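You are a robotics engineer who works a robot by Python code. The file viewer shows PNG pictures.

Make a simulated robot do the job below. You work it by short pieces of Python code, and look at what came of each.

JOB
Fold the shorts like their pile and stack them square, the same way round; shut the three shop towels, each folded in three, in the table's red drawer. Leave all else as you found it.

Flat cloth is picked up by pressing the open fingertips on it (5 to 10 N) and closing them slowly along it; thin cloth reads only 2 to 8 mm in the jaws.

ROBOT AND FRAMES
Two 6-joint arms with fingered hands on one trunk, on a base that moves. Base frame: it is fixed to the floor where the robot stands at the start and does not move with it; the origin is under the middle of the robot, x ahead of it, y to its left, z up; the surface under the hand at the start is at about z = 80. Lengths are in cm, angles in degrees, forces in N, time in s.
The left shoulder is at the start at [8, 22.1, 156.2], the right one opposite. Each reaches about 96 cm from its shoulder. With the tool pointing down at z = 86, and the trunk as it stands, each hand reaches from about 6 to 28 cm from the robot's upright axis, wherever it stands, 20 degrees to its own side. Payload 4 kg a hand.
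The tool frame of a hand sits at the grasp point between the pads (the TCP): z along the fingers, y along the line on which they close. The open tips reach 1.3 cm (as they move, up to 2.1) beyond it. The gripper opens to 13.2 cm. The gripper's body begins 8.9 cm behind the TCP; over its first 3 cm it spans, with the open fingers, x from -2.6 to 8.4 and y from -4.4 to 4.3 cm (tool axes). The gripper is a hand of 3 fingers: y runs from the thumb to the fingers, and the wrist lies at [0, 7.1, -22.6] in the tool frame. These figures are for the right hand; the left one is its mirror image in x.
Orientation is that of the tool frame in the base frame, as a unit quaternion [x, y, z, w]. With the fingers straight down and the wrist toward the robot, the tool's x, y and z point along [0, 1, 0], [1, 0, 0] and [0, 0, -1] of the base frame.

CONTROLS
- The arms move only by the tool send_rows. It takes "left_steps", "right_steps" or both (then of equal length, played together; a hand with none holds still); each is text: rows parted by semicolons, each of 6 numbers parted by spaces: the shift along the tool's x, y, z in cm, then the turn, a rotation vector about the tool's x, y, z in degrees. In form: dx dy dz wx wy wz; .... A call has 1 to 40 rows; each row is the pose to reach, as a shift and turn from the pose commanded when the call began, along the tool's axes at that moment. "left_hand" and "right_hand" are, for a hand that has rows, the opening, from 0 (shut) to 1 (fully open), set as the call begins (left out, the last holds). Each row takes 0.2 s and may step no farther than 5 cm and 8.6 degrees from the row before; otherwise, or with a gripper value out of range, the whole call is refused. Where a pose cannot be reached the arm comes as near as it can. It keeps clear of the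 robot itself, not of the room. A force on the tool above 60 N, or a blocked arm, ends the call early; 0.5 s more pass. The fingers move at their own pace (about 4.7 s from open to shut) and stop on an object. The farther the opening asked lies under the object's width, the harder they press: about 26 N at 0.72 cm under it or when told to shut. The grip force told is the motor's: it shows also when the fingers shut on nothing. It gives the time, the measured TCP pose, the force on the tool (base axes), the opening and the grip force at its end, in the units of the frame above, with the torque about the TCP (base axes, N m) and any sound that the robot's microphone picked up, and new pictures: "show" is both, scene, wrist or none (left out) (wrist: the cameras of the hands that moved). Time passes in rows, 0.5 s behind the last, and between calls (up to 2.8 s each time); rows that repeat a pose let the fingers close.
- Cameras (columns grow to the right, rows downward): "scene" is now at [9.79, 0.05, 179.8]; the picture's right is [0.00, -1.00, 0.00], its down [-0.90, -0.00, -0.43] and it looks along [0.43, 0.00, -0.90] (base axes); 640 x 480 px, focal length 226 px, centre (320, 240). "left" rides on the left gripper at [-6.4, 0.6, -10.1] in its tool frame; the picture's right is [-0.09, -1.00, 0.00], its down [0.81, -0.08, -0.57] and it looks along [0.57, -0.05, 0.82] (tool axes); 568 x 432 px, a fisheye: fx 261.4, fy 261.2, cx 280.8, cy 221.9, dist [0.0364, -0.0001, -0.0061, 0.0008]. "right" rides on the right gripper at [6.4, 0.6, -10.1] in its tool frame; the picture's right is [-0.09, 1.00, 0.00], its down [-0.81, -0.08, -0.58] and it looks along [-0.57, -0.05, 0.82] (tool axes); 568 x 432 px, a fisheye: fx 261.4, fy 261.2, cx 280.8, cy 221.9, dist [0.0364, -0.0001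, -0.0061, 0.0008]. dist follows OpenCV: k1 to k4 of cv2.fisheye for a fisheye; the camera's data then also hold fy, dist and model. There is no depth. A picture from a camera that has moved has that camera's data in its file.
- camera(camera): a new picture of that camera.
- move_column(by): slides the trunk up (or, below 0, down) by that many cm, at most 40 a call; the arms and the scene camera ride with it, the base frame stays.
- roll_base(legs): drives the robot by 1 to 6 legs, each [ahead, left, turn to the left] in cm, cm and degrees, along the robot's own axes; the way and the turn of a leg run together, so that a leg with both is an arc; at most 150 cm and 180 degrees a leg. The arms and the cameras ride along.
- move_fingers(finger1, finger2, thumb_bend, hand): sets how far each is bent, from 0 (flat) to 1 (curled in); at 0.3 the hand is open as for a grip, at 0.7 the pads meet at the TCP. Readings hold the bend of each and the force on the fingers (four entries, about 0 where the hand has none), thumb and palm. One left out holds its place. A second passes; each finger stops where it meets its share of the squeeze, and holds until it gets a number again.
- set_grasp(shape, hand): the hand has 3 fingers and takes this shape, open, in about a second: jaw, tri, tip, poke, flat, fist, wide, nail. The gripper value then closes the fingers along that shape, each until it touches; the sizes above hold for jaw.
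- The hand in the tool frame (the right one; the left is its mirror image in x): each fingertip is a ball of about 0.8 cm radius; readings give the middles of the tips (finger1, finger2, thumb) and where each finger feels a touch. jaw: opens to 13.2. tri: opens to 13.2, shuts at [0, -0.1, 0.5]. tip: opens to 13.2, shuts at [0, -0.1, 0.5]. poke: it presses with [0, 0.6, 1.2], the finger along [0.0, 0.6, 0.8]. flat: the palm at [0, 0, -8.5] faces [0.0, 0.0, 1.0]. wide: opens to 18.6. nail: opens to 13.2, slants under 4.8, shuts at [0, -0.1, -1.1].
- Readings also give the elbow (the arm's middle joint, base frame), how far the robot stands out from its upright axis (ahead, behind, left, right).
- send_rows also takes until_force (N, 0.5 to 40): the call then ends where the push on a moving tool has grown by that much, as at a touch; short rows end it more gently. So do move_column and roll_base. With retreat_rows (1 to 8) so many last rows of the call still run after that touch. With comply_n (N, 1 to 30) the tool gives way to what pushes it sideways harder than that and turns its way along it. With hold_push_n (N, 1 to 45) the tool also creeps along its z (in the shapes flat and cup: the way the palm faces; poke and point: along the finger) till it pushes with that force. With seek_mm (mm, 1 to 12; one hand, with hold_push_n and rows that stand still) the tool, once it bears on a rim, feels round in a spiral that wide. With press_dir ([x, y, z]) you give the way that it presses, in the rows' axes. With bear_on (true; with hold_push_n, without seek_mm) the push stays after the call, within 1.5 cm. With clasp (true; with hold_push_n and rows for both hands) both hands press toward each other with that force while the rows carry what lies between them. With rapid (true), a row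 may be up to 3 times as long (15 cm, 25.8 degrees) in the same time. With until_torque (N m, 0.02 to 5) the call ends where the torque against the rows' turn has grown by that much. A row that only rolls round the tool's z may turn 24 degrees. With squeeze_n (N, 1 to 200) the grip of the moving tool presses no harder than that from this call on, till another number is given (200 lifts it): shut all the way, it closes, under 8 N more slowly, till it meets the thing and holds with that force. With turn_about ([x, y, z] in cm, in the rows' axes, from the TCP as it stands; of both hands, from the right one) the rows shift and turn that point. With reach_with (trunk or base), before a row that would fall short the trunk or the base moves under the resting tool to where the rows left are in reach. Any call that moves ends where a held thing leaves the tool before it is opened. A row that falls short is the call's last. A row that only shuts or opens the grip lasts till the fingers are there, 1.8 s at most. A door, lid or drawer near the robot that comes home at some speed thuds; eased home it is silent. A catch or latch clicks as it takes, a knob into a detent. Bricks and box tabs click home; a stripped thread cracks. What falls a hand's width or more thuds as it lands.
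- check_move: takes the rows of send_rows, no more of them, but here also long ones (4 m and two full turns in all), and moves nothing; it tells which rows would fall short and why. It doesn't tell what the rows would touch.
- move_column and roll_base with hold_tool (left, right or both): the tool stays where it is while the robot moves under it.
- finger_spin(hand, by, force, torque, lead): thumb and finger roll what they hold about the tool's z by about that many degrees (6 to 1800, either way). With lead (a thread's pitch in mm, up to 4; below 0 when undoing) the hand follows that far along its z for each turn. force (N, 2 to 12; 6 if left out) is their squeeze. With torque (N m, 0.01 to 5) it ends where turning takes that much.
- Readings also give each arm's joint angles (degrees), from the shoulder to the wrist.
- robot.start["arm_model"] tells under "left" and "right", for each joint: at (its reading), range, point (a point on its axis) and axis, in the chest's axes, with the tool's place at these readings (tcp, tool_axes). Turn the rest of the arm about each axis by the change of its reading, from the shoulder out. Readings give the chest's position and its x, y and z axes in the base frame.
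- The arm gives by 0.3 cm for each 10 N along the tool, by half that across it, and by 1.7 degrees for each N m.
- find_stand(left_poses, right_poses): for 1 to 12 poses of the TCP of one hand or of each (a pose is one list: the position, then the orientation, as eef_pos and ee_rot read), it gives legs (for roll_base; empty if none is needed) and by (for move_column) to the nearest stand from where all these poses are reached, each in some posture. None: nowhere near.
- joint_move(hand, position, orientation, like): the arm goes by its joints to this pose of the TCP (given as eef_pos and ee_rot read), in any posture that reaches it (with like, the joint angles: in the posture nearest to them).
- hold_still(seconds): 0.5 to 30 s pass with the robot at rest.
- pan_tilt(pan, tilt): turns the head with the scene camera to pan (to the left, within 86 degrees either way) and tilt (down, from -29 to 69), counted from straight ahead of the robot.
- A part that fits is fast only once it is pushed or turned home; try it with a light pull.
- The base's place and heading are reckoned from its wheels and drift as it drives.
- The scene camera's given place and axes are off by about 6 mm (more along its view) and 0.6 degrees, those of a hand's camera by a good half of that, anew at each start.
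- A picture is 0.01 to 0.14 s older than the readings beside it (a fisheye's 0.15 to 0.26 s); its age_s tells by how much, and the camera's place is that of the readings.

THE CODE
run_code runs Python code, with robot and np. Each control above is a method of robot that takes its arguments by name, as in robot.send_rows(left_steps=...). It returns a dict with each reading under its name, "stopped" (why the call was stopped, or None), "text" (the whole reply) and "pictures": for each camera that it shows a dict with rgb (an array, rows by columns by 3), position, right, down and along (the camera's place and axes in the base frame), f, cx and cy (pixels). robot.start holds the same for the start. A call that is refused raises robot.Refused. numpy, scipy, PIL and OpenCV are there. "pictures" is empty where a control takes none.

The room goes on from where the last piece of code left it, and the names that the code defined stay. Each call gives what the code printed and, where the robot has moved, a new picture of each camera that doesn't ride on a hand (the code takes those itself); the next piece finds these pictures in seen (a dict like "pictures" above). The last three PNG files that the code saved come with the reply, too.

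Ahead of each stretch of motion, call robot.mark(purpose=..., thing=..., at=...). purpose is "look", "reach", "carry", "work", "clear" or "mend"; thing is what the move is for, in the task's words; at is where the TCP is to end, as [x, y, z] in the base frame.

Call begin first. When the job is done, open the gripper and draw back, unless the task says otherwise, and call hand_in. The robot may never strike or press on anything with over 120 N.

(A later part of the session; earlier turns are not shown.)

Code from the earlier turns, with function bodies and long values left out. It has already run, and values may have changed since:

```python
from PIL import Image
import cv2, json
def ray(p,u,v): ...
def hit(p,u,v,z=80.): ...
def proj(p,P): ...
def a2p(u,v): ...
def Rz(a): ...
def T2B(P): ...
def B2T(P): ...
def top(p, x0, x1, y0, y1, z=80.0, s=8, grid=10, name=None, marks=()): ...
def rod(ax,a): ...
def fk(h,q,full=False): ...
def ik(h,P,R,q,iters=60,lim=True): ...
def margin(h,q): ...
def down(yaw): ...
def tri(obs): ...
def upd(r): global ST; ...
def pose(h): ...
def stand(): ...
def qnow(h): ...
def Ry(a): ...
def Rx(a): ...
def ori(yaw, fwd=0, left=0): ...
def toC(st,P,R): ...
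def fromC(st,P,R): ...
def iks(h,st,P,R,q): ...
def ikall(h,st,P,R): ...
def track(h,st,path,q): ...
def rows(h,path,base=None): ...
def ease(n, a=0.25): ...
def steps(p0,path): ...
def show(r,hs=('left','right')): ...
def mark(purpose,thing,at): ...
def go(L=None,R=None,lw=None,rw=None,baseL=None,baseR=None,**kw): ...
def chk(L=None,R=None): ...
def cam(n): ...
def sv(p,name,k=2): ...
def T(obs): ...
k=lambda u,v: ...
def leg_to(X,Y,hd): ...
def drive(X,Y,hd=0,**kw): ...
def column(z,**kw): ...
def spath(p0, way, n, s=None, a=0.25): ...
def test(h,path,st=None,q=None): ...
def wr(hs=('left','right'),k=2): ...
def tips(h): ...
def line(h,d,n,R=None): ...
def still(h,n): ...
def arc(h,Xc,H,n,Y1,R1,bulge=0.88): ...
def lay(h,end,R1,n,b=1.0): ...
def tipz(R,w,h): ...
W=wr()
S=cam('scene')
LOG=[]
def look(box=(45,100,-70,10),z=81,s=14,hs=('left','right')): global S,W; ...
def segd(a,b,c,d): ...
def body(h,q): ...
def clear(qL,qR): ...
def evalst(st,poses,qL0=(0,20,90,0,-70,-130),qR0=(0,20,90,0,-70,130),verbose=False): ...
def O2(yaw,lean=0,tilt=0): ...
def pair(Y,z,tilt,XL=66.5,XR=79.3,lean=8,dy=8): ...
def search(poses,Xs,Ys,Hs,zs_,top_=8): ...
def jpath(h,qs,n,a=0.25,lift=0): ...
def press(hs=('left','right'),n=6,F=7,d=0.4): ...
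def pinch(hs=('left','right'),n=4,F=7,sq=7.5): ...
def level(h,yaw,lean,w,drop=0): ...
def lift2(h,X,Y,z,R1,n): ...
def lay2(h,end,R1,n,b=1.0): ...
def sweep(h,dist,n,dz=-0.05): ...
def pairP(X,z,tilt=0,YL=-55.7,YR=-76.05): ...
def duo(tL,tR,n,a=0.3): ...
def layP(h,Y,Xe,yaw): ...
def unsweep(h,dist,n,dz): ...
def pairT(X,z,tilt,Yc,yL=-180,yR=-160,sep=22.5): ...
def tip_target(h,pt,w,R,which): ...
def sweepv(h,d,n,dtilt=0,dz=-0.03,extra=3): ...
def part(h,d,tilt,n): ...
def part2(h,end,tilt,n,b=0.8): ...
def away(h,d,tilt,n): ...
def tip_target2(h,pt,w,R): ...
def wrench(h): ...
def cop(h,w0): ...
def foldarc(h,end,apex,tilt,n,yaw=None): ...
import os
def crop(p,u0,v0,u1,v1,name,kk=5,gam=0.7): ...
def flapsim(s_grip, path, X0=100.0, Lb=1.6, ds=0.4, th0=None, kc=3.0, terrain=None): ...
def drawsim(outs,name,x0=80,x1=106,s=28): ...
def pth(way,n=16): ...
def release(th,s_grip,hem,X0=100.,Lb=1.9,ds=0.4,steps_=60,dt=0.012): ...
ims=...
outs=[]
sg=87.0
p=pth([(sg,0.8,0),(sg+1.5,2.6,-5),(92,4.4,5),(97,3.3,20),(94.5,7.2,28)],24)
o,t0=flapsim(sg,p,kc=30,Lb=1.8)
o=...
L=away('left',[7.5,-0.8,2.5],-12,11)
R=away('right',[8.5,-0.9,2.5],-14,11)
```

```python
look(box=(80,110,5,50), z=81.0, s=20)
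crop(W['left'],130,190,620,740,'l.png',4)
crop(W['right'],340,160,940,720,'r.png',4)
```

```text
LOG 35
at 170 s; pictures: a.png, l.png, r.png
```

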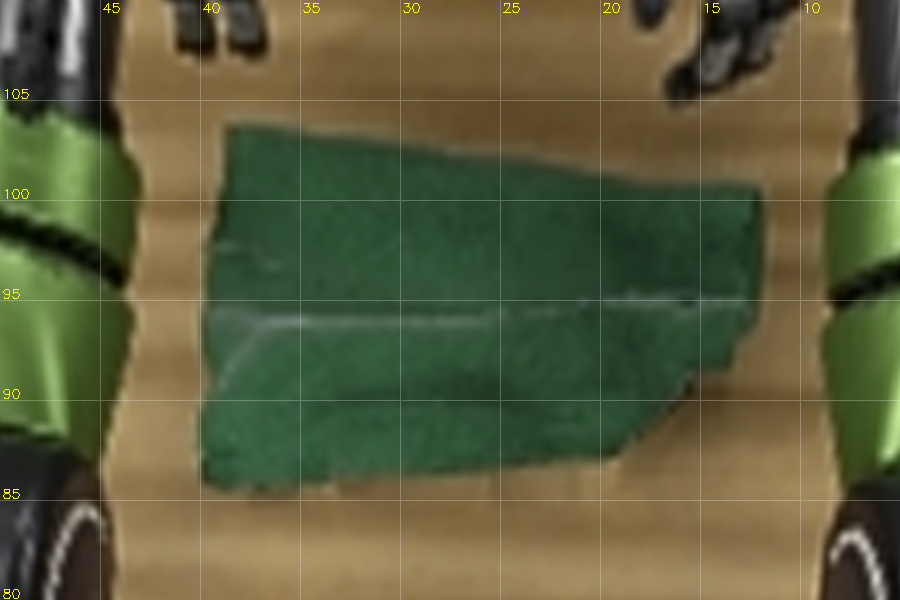

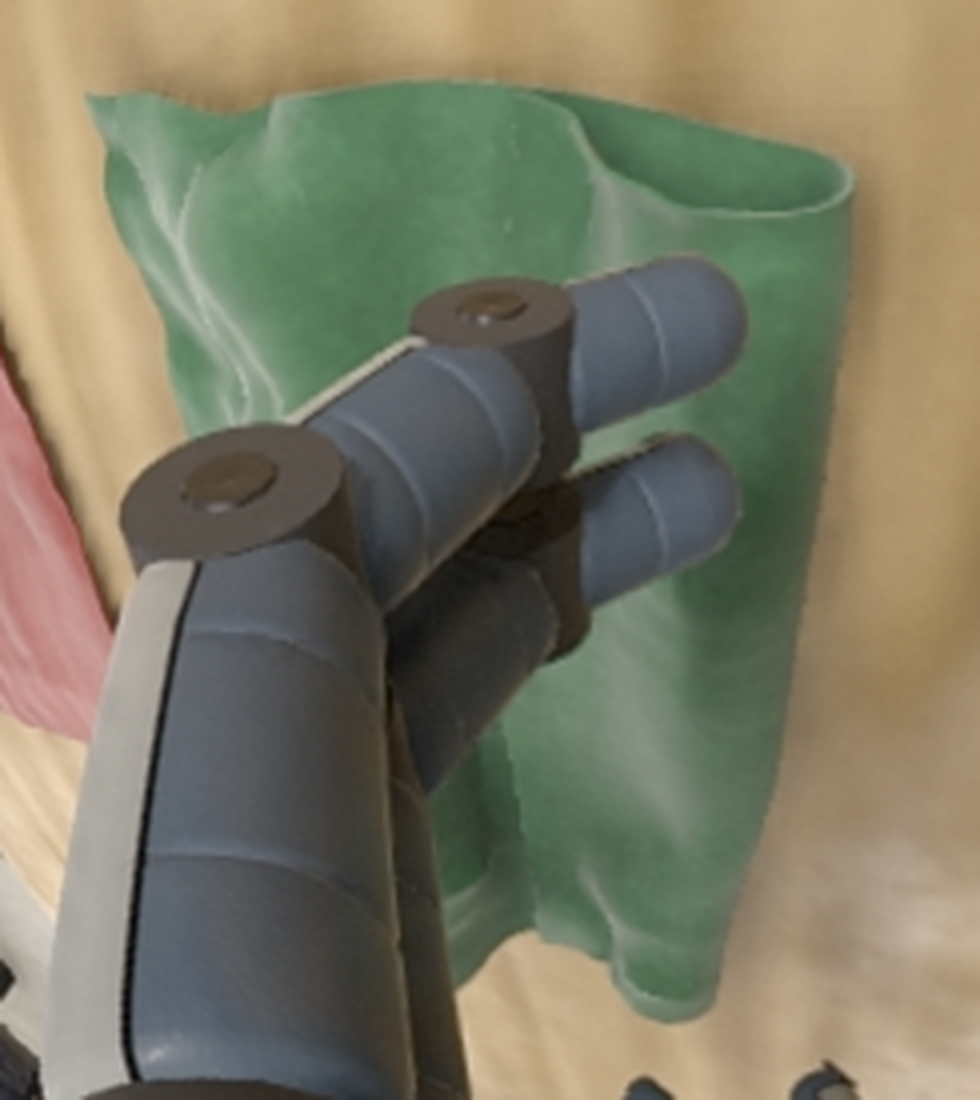

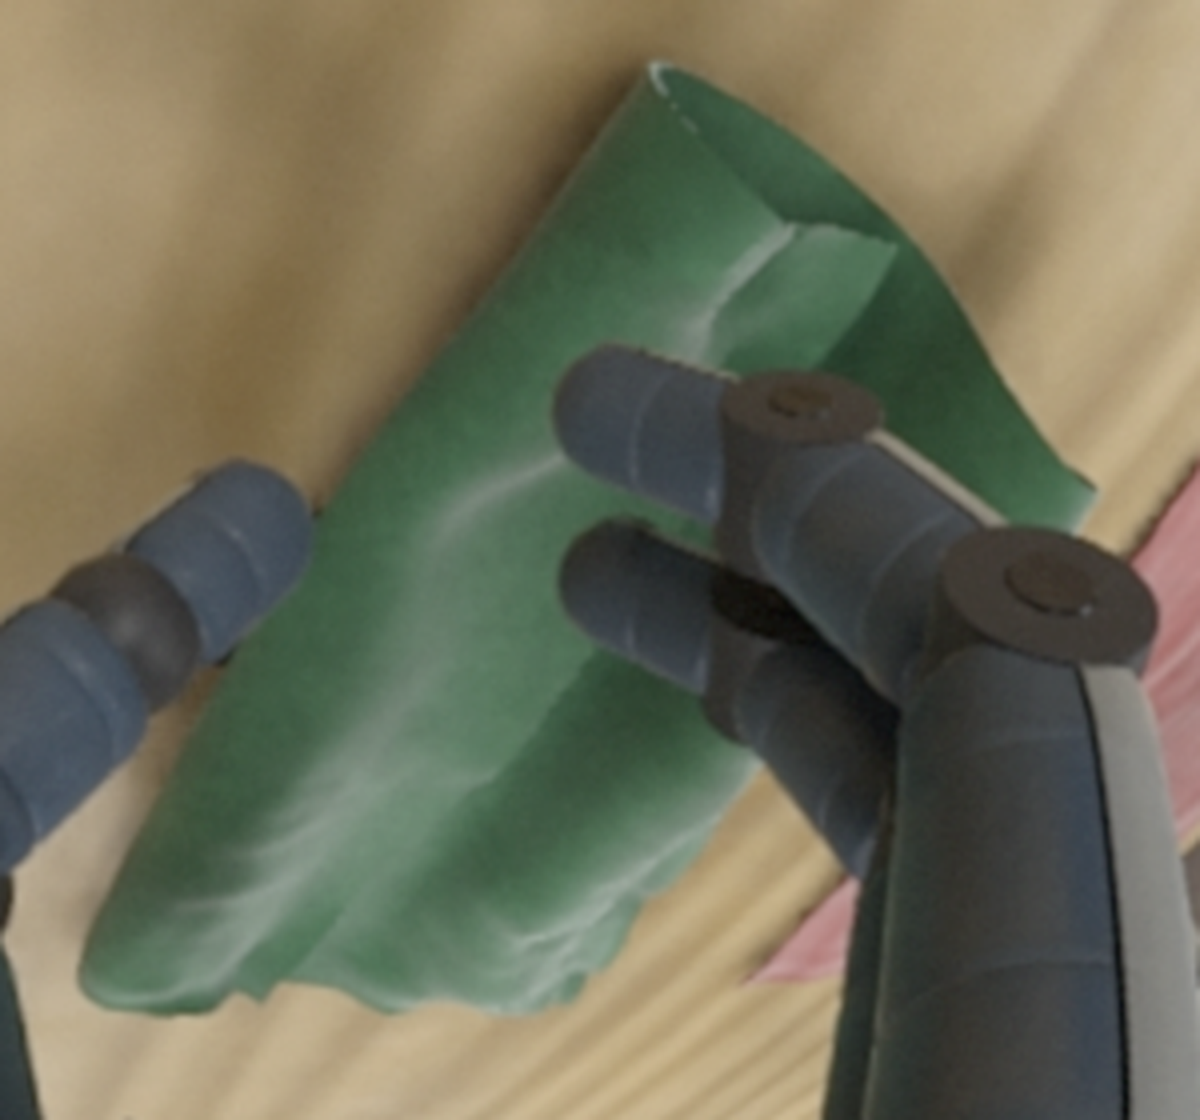

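```python
def sp(X,Y,z=81.,p=None):
    p=S if p is None else p
    uv=proj(p,T2B(np.array([X,Y,z]))); return (p,float(uv[0]),float(uv[1]))
print('R corner',T([sp(91.6,13.7),(W['right'],*k(887,405))]), T([sp(91.3,15.3),(W['right'],*k(887,405))]), T([sp(87.2,19),(W['right'],*k(887,405))]))
print('L corner',T([sp(85.8,39.8),(W['left'],*k(174,238))]))
print('L corner by right cam',T([(W['right'],*k(630,658)),(W['left'],*k(174,238))]))
im=S['rgb'][185:255,280:380]; Image.fromarray(((im/255.)**0.7*255).astype(np.uint8)).resize((1200,840),Image.BICUBIC).save('a.png')
print(S.get('age_s'))
```

```text
R corner (array([89.4, 14.5, 84.9]), np.float64(0.3)) (array([89.1, 15.3, 84.6]), np.float64(5.7)) (array([86. , 17.2, 82.5]), np.float64(14.5))
L corner (array([86. , 40. , 80.5]), np.float64(1.4))
L corner by right cam (array([86.4, 40.2, 80.9]), np.float64(1.0))
0.125
at 170 s; pictures: a.png
```

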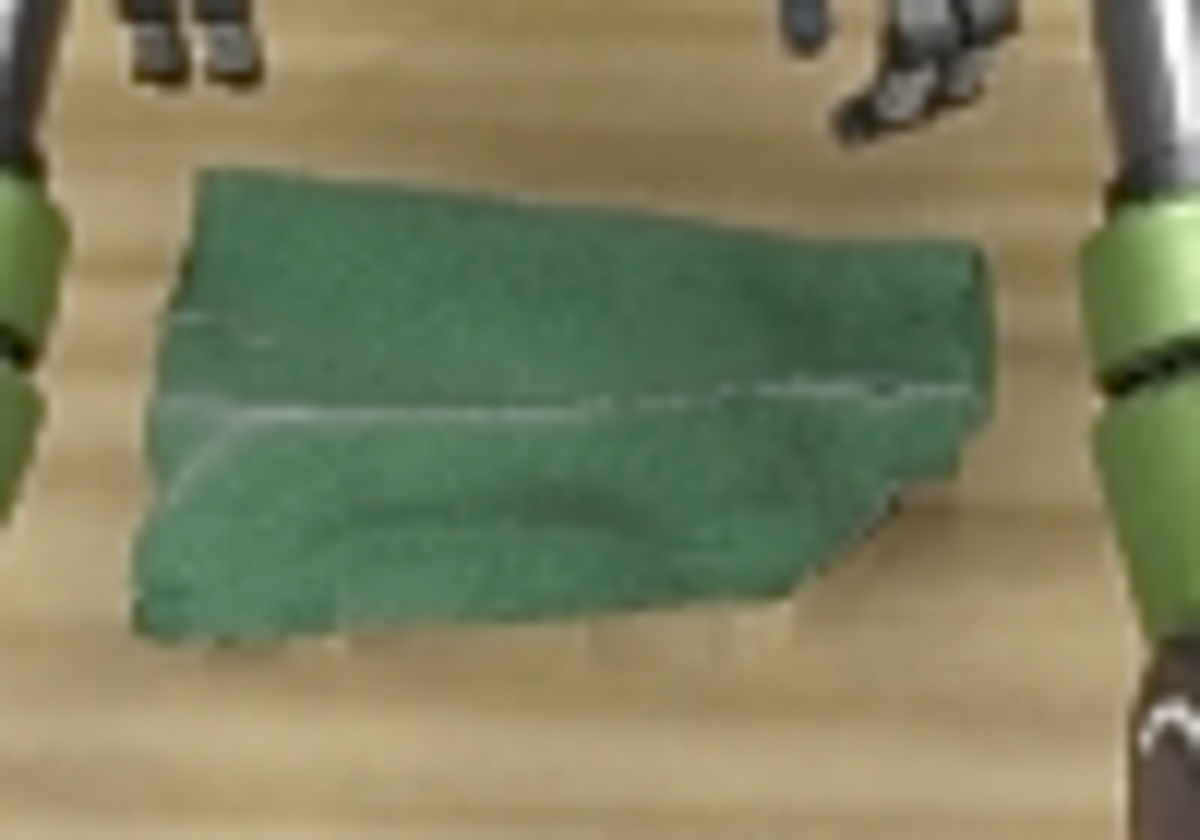

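```python
def green_mask(p):
    a=p['rgb'].astype(int); return ((a[...,1]-a[...,0])>12)&((a[...,1]-a[...,2])>5)
# hem rays from the scene camera, for a set of heights drawn into the hand pictures
hem=[(85.6,38),(85.8,34),(86.2,30),(86.5,26),(86.9,22),(87.2,19.3),(89,17.3),(91.2,15.3),(91.6,13.7)]
for h in ('left','right'):
    p=W[h]; im=np.array(Image.fromarray(p['rgb']).resize((568*4,432*4),Image.LANCZOS))
    for z,c in ((80.3,(255,0,0)),(81.3,(255,255,0)),(82.3,(0,255,255)),(83.3,(0,0,255)),(84.8,(255,0,255))):
        pts=[]
        for X,Y in hem:
            _,u,v=sp(X,Y); P=B2T(hit(S,u,v,z))+[0.5,0,0]; uv=proj(p,T2B(P)); pts.append((uv+0.5)*4)
        for q in pts: cv2.circle(im,(int(q[0]),int(q[1])),4,c,-1)
        cv2.polylines(im,[np.array(pts).astype(np.int32)],False,c,1,cv2.LINE_AA)
    Image.fromarray(im[400:1500,200:1200] if h=='left' else im[600:1500,1000:2000]).save(h[0]+'.png')
```

```text
at 170 s; pictures: l.png, r.png
```

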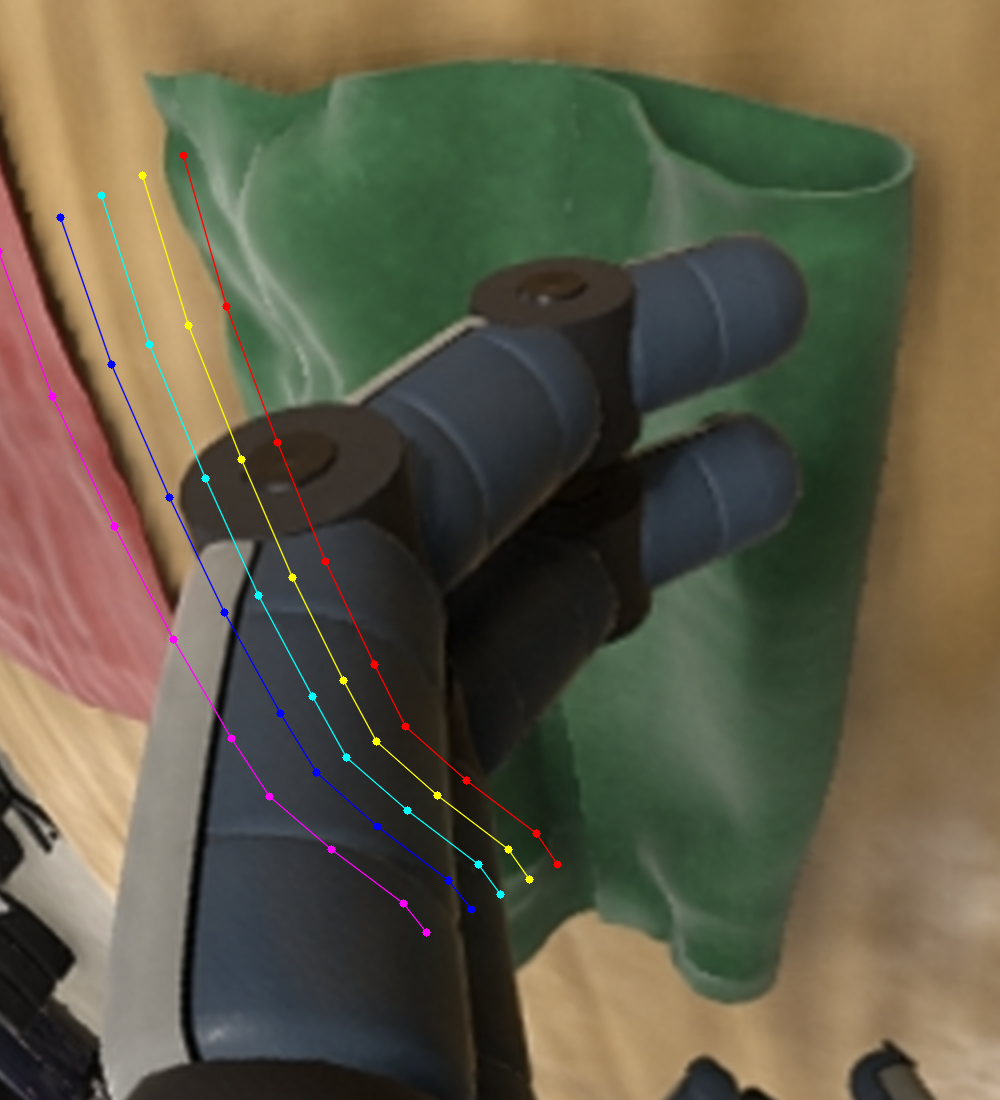

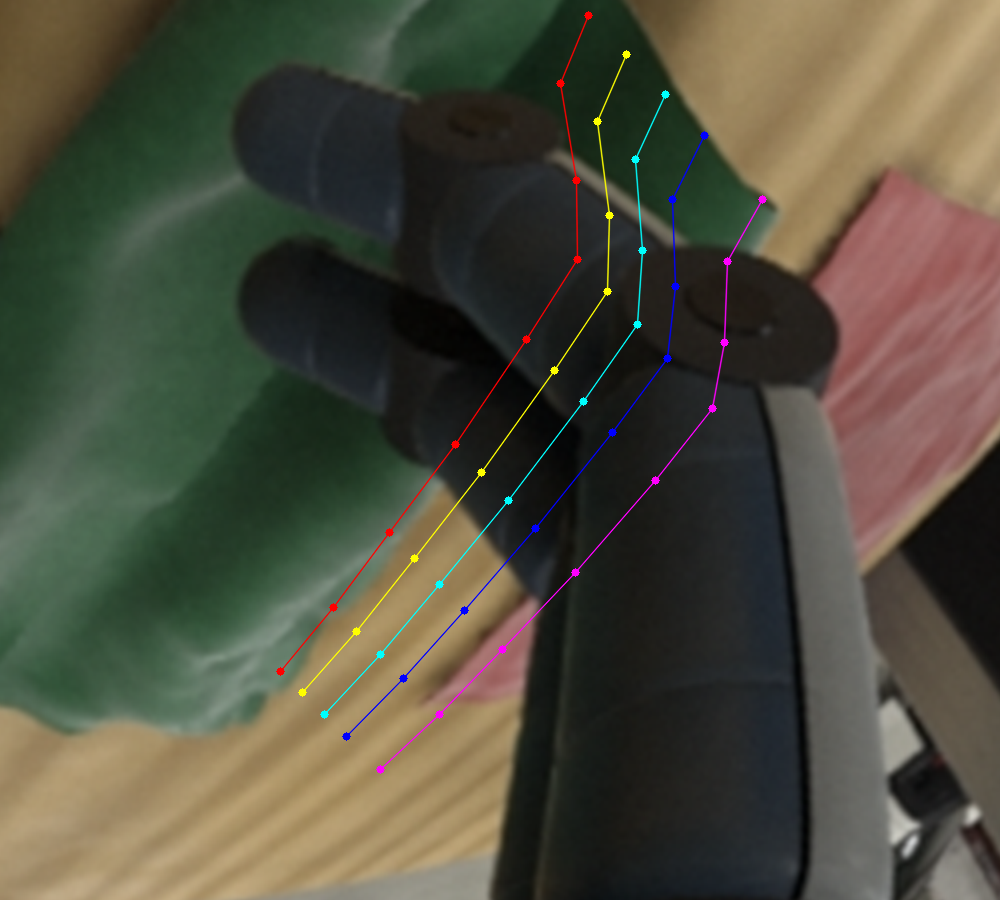

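```python
L=spath(pose('left'),[(np.array([96,38,90.]),ori(-183,-6)),(np.array([85.5,38.0,87.0]),ori(-183,0))],12)
R=spath(pose('right'),[(np.array([94,16.5,91.]),ori(-152,-6)),(np.array([84.0,16.0,88.0]),ori(-152,4))],12)
test('left',L); test('right',R); chk(L,R)
mark('mend','green shop towel',R[-1][0])
go(L,R,4.0,5.0)
look(box=(75,110,5,50), z=81.0, s=16)
```

```text
left err 0.00 margin 2 |j5|min 78 dq 8 end [ -21.   -2.  120.  -12.  -80. -164.] steps [2.4 1.4]
right err 0.01 margin 7 |j5|min 77 dq 8 end [-12.  -7. 127.  10. -77. 164.] steps [2.4 2.2]
every row is in reach
t 173.3 stopped None
  left [85.53 37.99 86.99] z [ 0. -0. -1.] yaw 177 F [ 0.2 -0.2  0. ] w 3.98 g 0.1 q [ -21.   -2.  120.  -12.  -80. -164.]
  right [84.01 16.03 88.03] z [ 0.07  0.   -1.  ] yaw -152 F [ 0.5 -0.2  0.5] w 4.99 g 0.2 q [-12.  -7. 127.  10. -77. 164.]
  stand [ 38.1  28.7  -0.2 134.1]
LOG 36
at 173 s; pictures: scene, l.png, r.png, a.png
```

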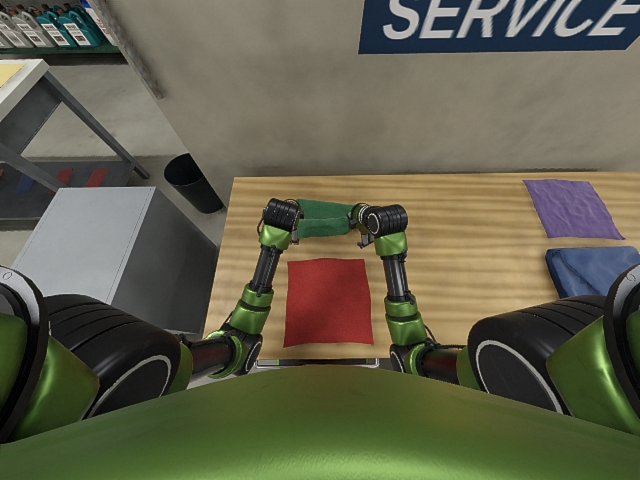

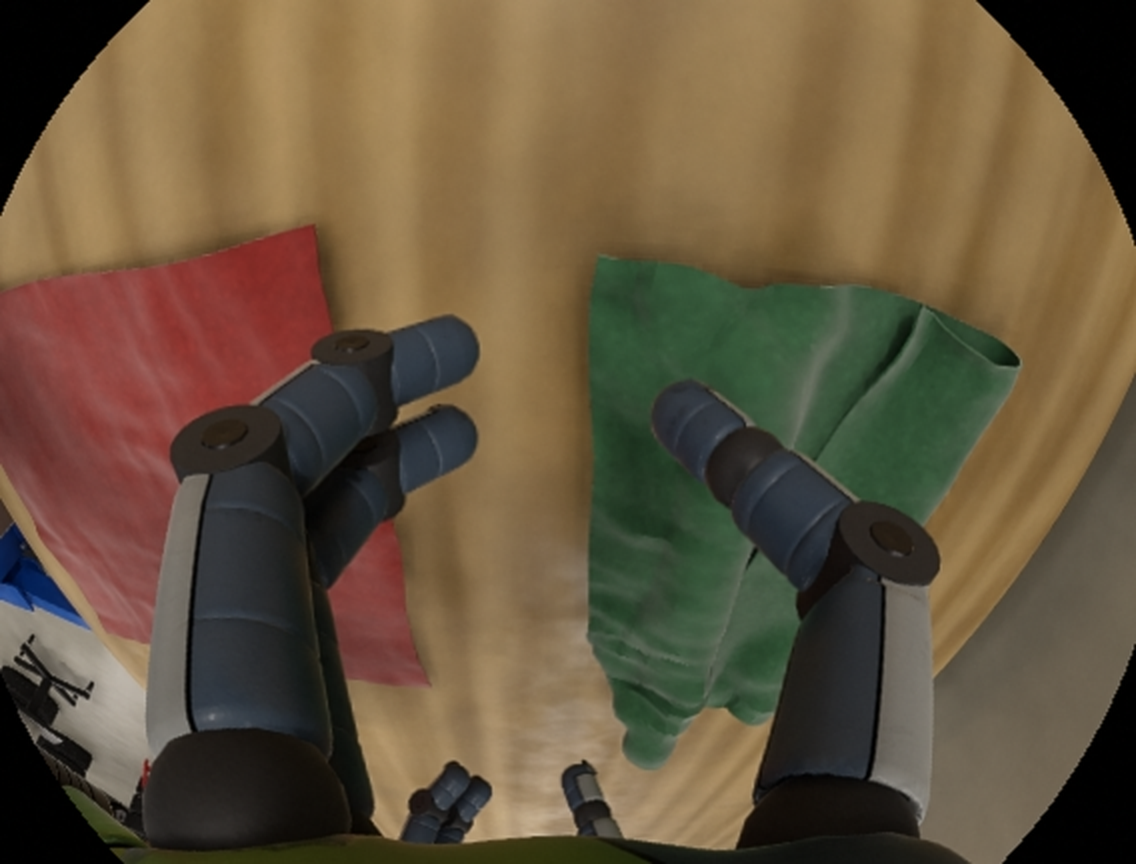

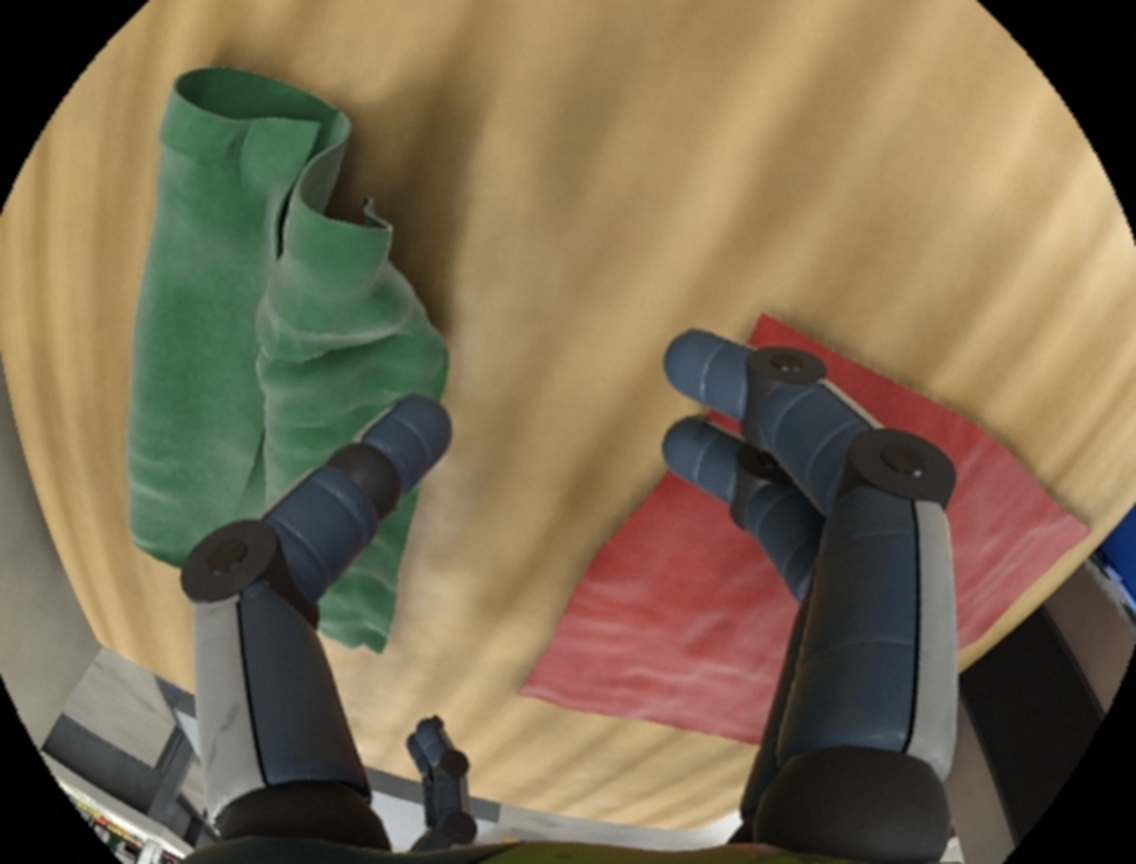

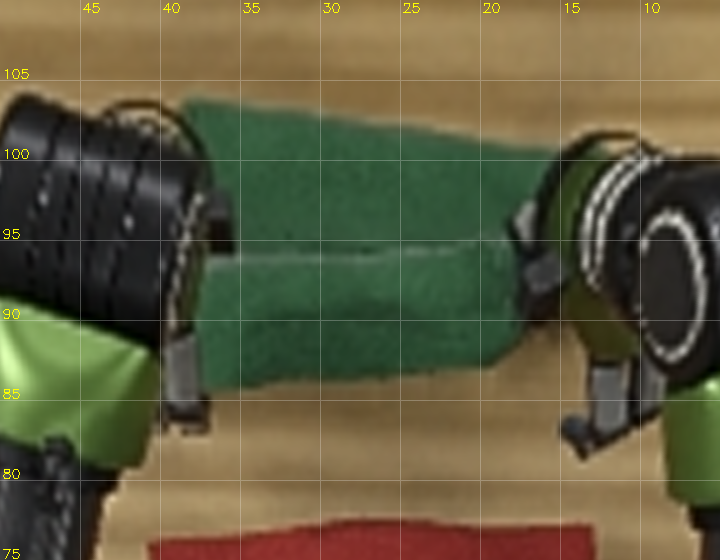

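```python
crop(W['right'],120,40,500,480,'r.png',6)
crop(W['left'],540,560,820,800,'l.png',8)
R35=LOG[35][1]['right']; S35=LOG[35][0]
print('crest',T([(R35,*k(887,405)),(W['right'],*k(390,229))]), 'corner?',T([(R35,*k(887,405)),(W['right'],*k(370,203))]))
print('crest scene',T([sp(91.6,13.7,p=S35),(W['right'],*k(390,229))]),T([sp(91.6,13.7,p=S35),(W['right'],*k(370,203))]))
print('hem touch',T([sp(87.2,19.3,p=S35),(W['right'],*k(446,350))]), T([(W['left'],*k(587,635)),(W['right'],*k(446,350))]))
for n,uv in dict(c=(598,256),m=(589,400),m2=(588,560),t=(587,635),ff=(1020,362),fe=(922,305)).items(): print(n,B2T(hit(W['left'],*k(*uv),80.4)).round(1))
for n,uv in dict(t=(446,350),m=(420,480),c=(385,652),ff=(178,80),nf=(345,118),fe=(318,123)).items(): print(n,B2T(hit(W['right'],*k(*uv),80.4)).round(1),B2T(hit(W['right'],*k(*uv),81.4)).round(1))
top(W['right'],76,108,6,44,z=80.4,s=24,grid=2,name='a.png');
```

```text
crest (array([89.8, 14.3, 85.1]), np.float64(1.9)) corner? (array([90.5, 14. , 85.5]), np.float64(6.2))
crest scene (array([89.9, 14.4, 84.3]), np.float64(3.3)) (array([91. , 14.2, 82.8]), np.float64(6.8))
hem touch (array([87.8, 19.3, 80.3]), np.float64(2.9)) (array([87.8, 19.5, 80.2]), np.float64(1.8))
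c [86.6 40.2 80.4]
m [86.6 34.8 80.4]
m2 [87.2 26.1 80.4]
t [87.6 19.8 80.4]
ff [106.3  38.1  80.4]
fe [99.2 39.8 80.4]
t [87.9 19.4 80.4] [87.8 18.9 81.4]
m [87.3 26.  80.4] [87.2 25.2 81.4]
c [86.4 41.6 80.4] [86.4 39.8 81.4]
ff [102.   12.4  80.4] [101.1  12.3  81.4]
nf [94.1 12.4 80.4] [93.6 12.3 81.4]
fe [95.1 12.8 80.4] [94.6 12.7 81.4]
at 173 s; pictures: r.png, l.png, a.png
```

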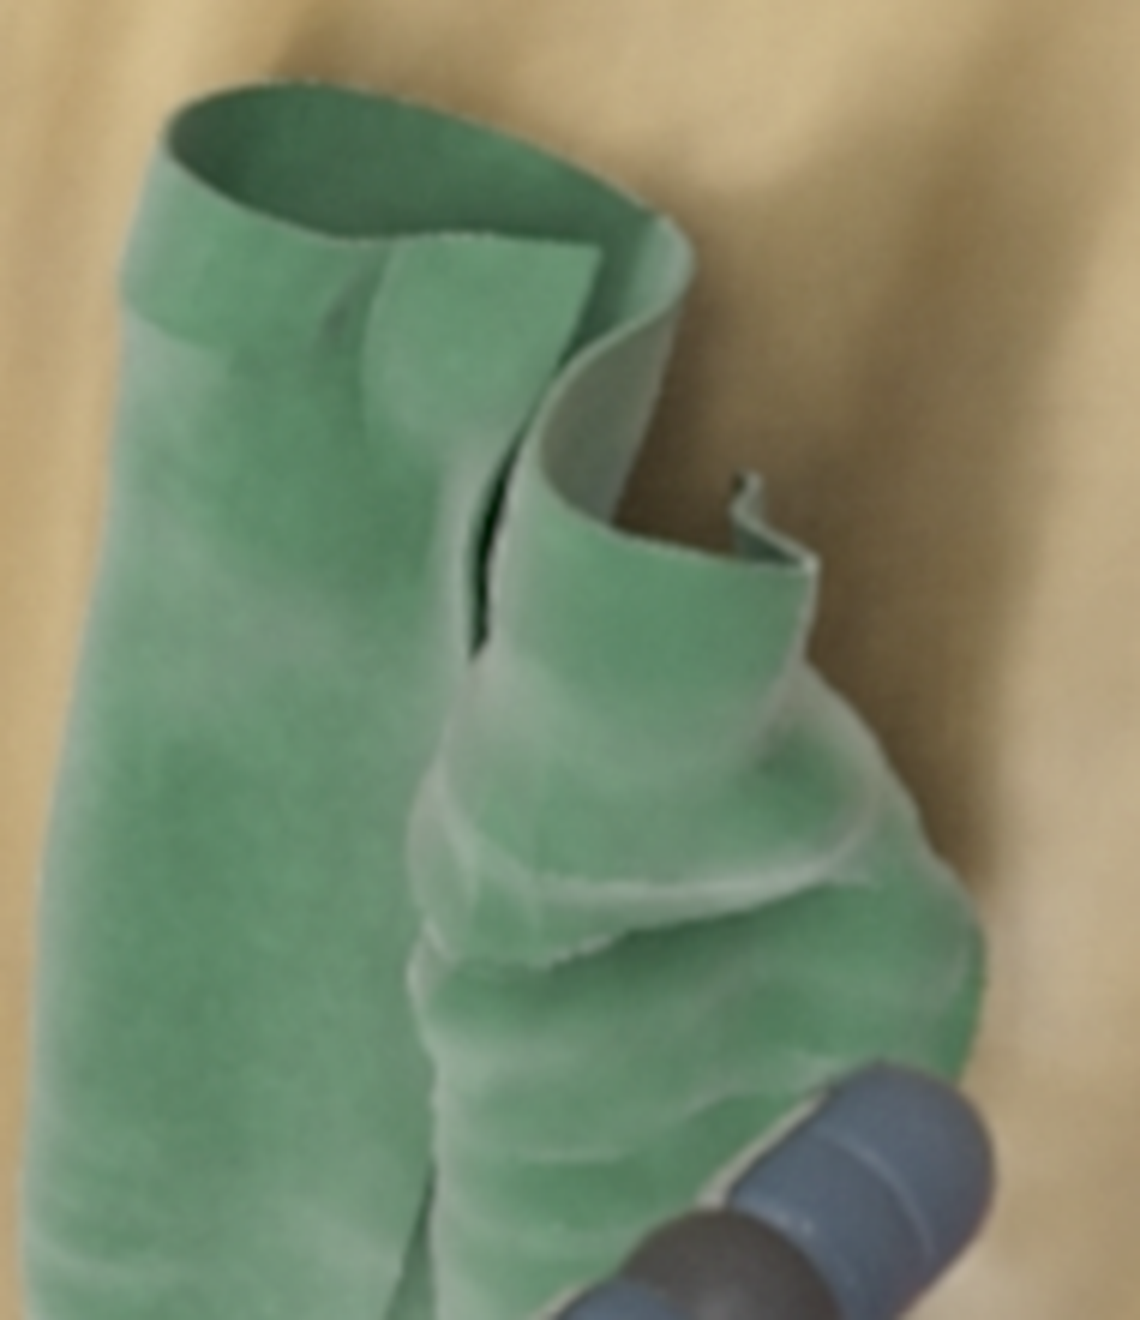

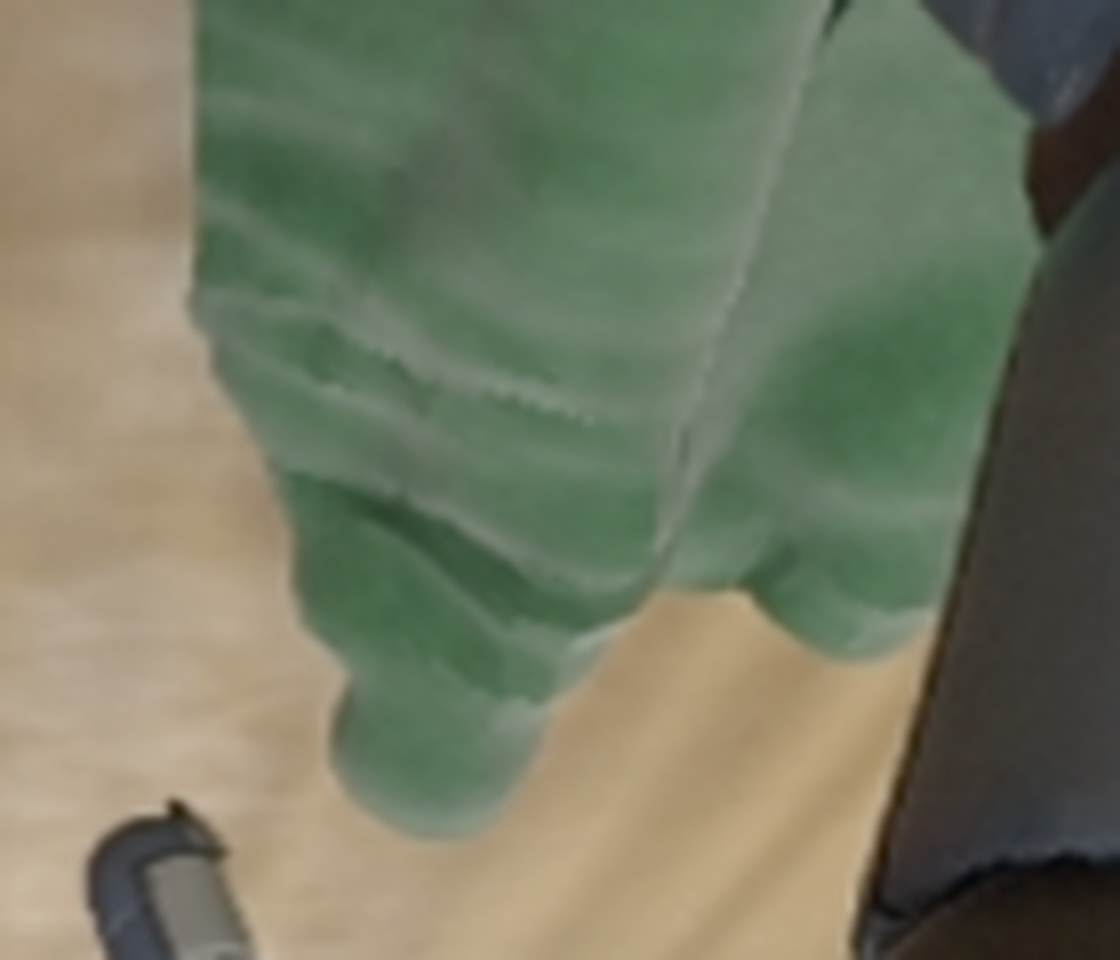

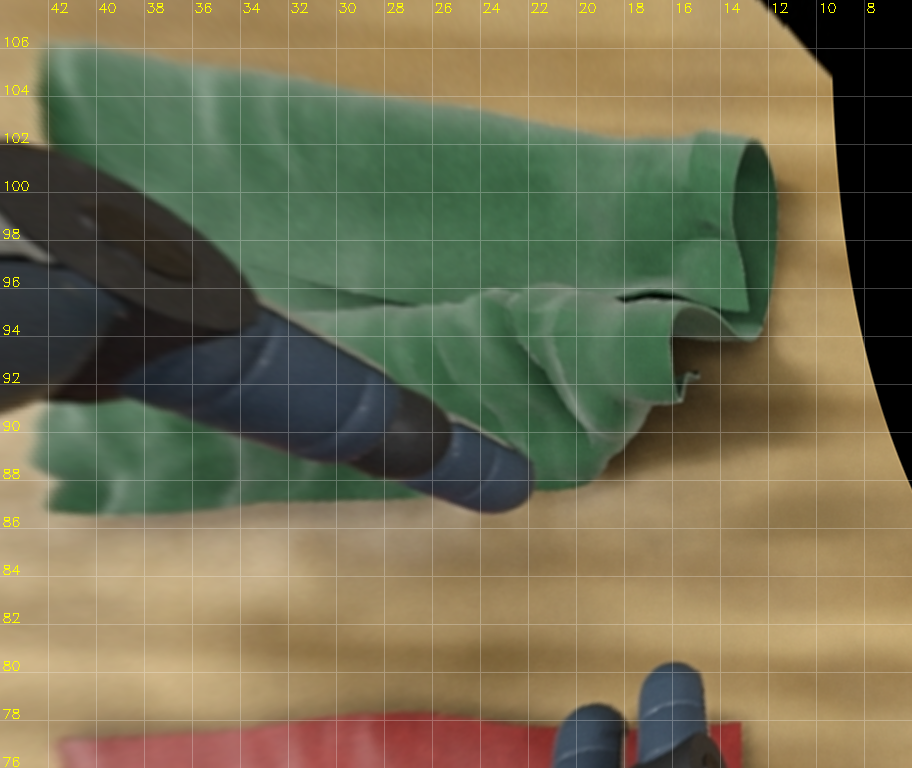

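```python
RR=ori(-152,-2.5); P=tip_target('right',(89.7,20.7),3.0,RR,'thumb'); P[2]=82.3; print(P, P+tipz(RR,3.0,'right'))
RL=ori(-183,-1.5); PL=np.array([88.8,37.4,83.2])
R=spath(pose('right'),[(P+[-1.3,-0.3,2.2],RR),(P,RR)],8)
L=spath(pose('left'),[(PL,RL)],8)
test('left',L); test('right',R)
mark('mend','green shop towel',P+[-5.3,0.8,-0.8])
go(L,R,2.8,3.0)
press(('right',),n=4,F=4,d=0.6)
go(R=line('right',[-5.3,0.8,0],10),hold_push_n=4)
look(box=(75,110,5,50), z=81.0, s=16)
```

```text
[87.64536817 19.59674183 82.3       ] [[86.15754154 17.45742012 81.86448357]
 [85.03188219 19.57649434 81.91363092]
 [89.7        20.7        81.78989271]]
left err 0.01 margin 8 |j5|min 75 dq 2 end [ -19.    3.  109.  -11.  -75. -164.] steps [0.8 0.3]
right err 0.02 margin 4 |j5|min 74 dq 3 end [-15.   1. 109.   9. -74. 168.] steps [1.4 1.5]
t 175.3 stopped None
  left [88.79 37.4  83.17] z [-0.02  0.   -1.  ] yaw 177 F [-0.7  0.6  0.5] w 2.77 g 0.1 q [ -20.    2.  110.  -11.  -74. -164.]
  right [87.65 19.55 82.19] z [-0.04 -0.   -1.  ] yaw -152 F [ 0.2 -0.2 -0.5] w 3.02 g 0.0 q [-15.   1. 110.   9. -74. 168.]
  stand [ 38.2  28.7  -0.2 134.1]
t 176.3 stopped None
  right [87.76 19.6  81.47] z [-0.03 -0.   -1.  ] yaw -152 F [ 0.2 -0.2  5.1] w 3.06 g 0.1 q [-15.   0. 109.   9. -72. 167.]
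  stand [ 38.1  28.7  -0.2 134.1]
t 179.0 stopped None
  right [82.38 20.36 81.48] z [-0.04 -0.   -1.  ] yaw -152 F [1.1 0.4 1.6] w 3.09 g 0.0 q [-19.  -7. 117.   7. -72. 171.]
  stand [ 38.2  28.7  -0.2 134.1]
LOG 37
at 179 s; pictures: scene, l.png, r.png, a.png
```

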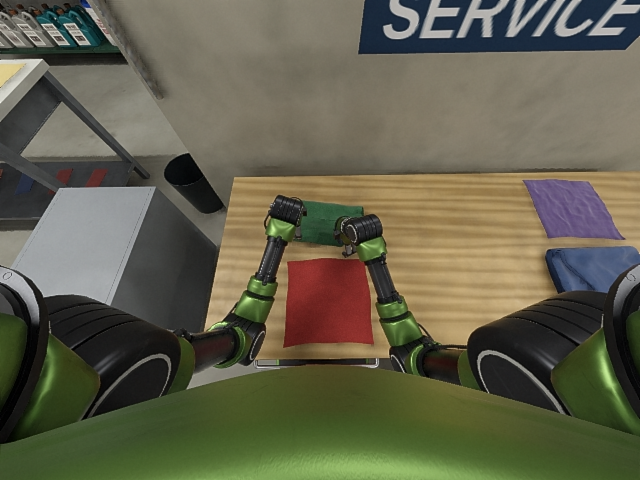

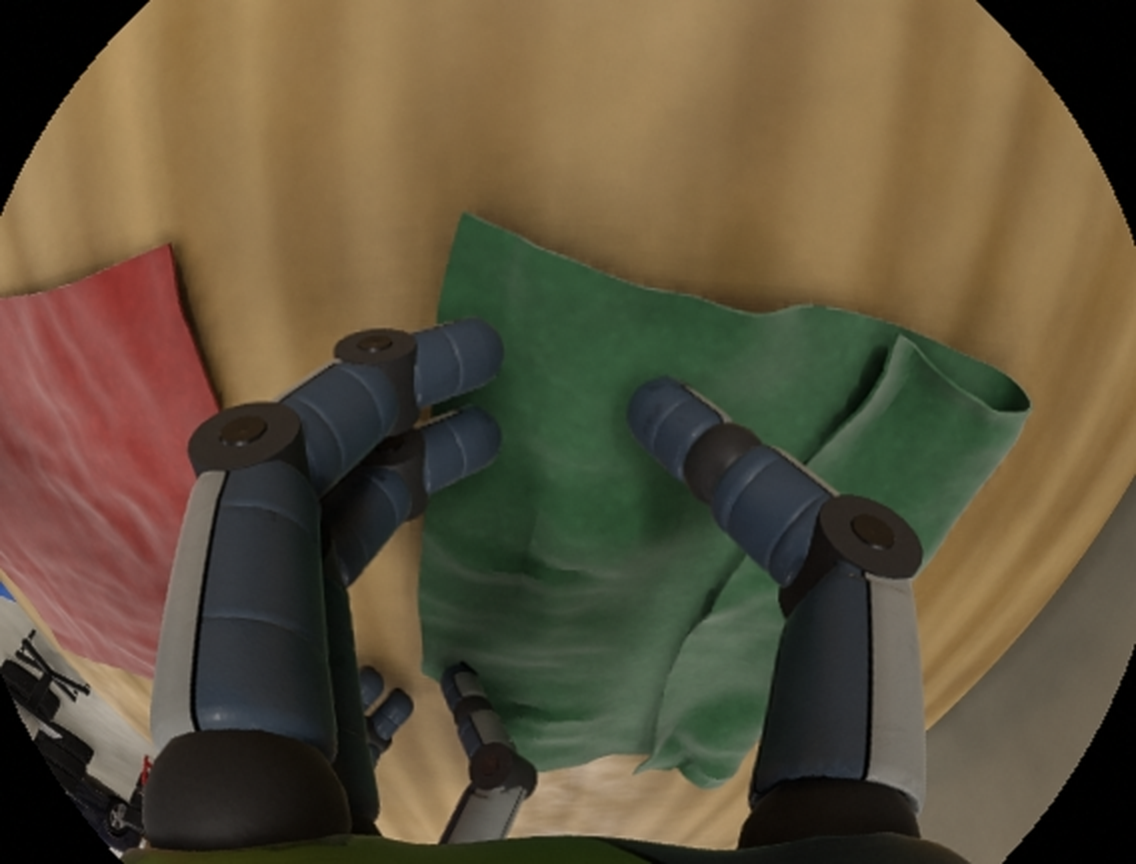

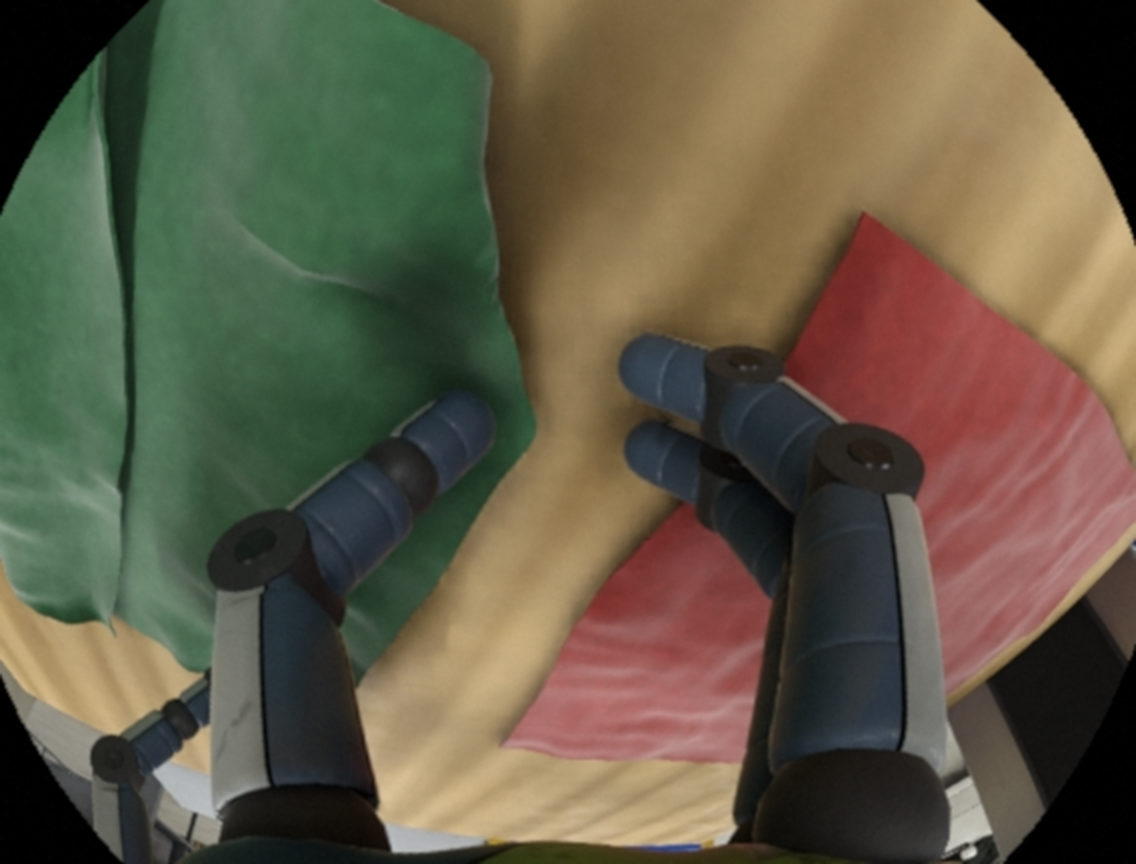

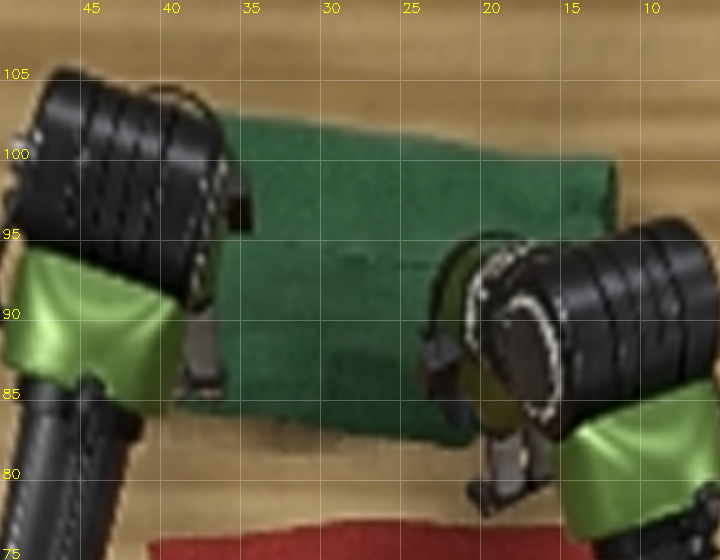

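```python
for n,uv in dict(t=(535,430),a=(497,280),b=(487,150),c=(490,70),d=(380,0),m=(440,580),m2=(365,675)).items(): print(n,[B2T(hit(W['right'],*k(*uv),z)).round(1) for z in (80.4,81.4,82.4,83.4,84.4)])
for n,uv in dict(c=(464,213),a=(440,315),m=(422,520),m2=(420,600),t=(424,670),ff=(1030,405),fe=(900,336),rc=(520,768),rff=(715,785)).items(): print(n,[B2T(hit(W['left'],*k(*uv),z)).round(1) for z in (80.4,81.4,82.4)])
top(W['right'],76,108,6,44,z=80.4,s=24,grid=2,name='r.png');top(W['left'],76,108,6,44,z=80.4,s=24,grid=2,name='l.png');
im=S['rgb'][185:275,280:400]; Image.fromarray(((im/255.)**0.7*255).astype(np.uint8)).resize((1200,900),Image.BICUBIC).save('a.png')
```

```text
t [array([82.6, 21.5, 80.4]), array([82.8, 20.9, 81.4]), array([83.1, 20.2, 82.4]), array([83.3, 19.6, 83.4]), array([83.6, 19. , 84.4])]
a [array([84.8, 18.1, 80.4]), array([84.9, 17.8, 81.4]), array([84.9, 17.5, 82.4]), array([84.9, 17.1, 83.4]), array([85. , 16.8, 84.4])]
b [array([86. , 15.5, 80.4]), array([85.9, 15.4, 81.4]), array([85.9, 15.3, 82.4]), array([85.8, 15.2, 83.4]), array([85.7, 15.1, 84.4])]
c [array([86.5, 14. , 80.4]), array([86.4, 14. , 81.4]), array([86.3, 14.1, 82.4]), array([86.2, 14.1, 83.4]), array([86.1, 14.2, 84.4])]
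d [array([89.1, 13.3, 80.4]), array([88.8, 13.4, 81.4]), array([88.4, 13.5, 82.4]), array([88.1, 13.6, 83.4]), array([87.7, 13.7, 84.4])]
m [array([83.4, 28.3, 80.4]), array([83.6, 27. , 81.4]), array([83.7, 25.8, 82.4]), array([83.9, 24.5, 83.4]), array([84.1, 23.3, 84.4])]
m2 [array([85. , 36.4, 80.4]), array([85. , 34.4, 81.4]), array([85.1, 32.4, 82.4]), array([85.1, 30.4, 83.4]), array([85.1, 28.4, 84.4])]
c [array([86.1, 41.6, 80.4]), array([86.3, 41.8, 81.4]), array([86.5, 41.9, 82.4])]
a [array([85.4, 38.8, 80.4]), array([85.6, 39.2, 81.4]), array([85.9, 39.6, 82.4])]
m [array([84. , 31.3, 80.4]), array([84.4, 32.3, 81.4]), array([84.7, 33.3, 82.4])]
m2 [array([83.3, 26.7, 80.4]), array([83.7, 28.1, 81.4]), array([84.1, 29.4, 82.4])]
t [array([82.5, 21. , 80.4]), array([83. , 22.7, 81.4]), array([83.5, 24.5, 82.4])]
ff [array([105.8,  37.5,  80.4]), array([104.4,  38. ,  81.4]), array([103.1,  38.5,  82.4])]
fe [array([98.6, 39.3, 80.4]), array([97.8, 39.6, 81.4]), array([97. , 40. , 82.4])]
rc [array([87. ,  8. , 80.4]), array([87.1, 10.8, 81.4]), array([87.3, 13.6, 82.4])]
rff [array([101.7,   3.8,  80.4]), array([100.7,   6.9,  81.4]), array([99.7, 10. , 82.4])]
at 179 s; pictures: r.png, l.png, a.png
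```

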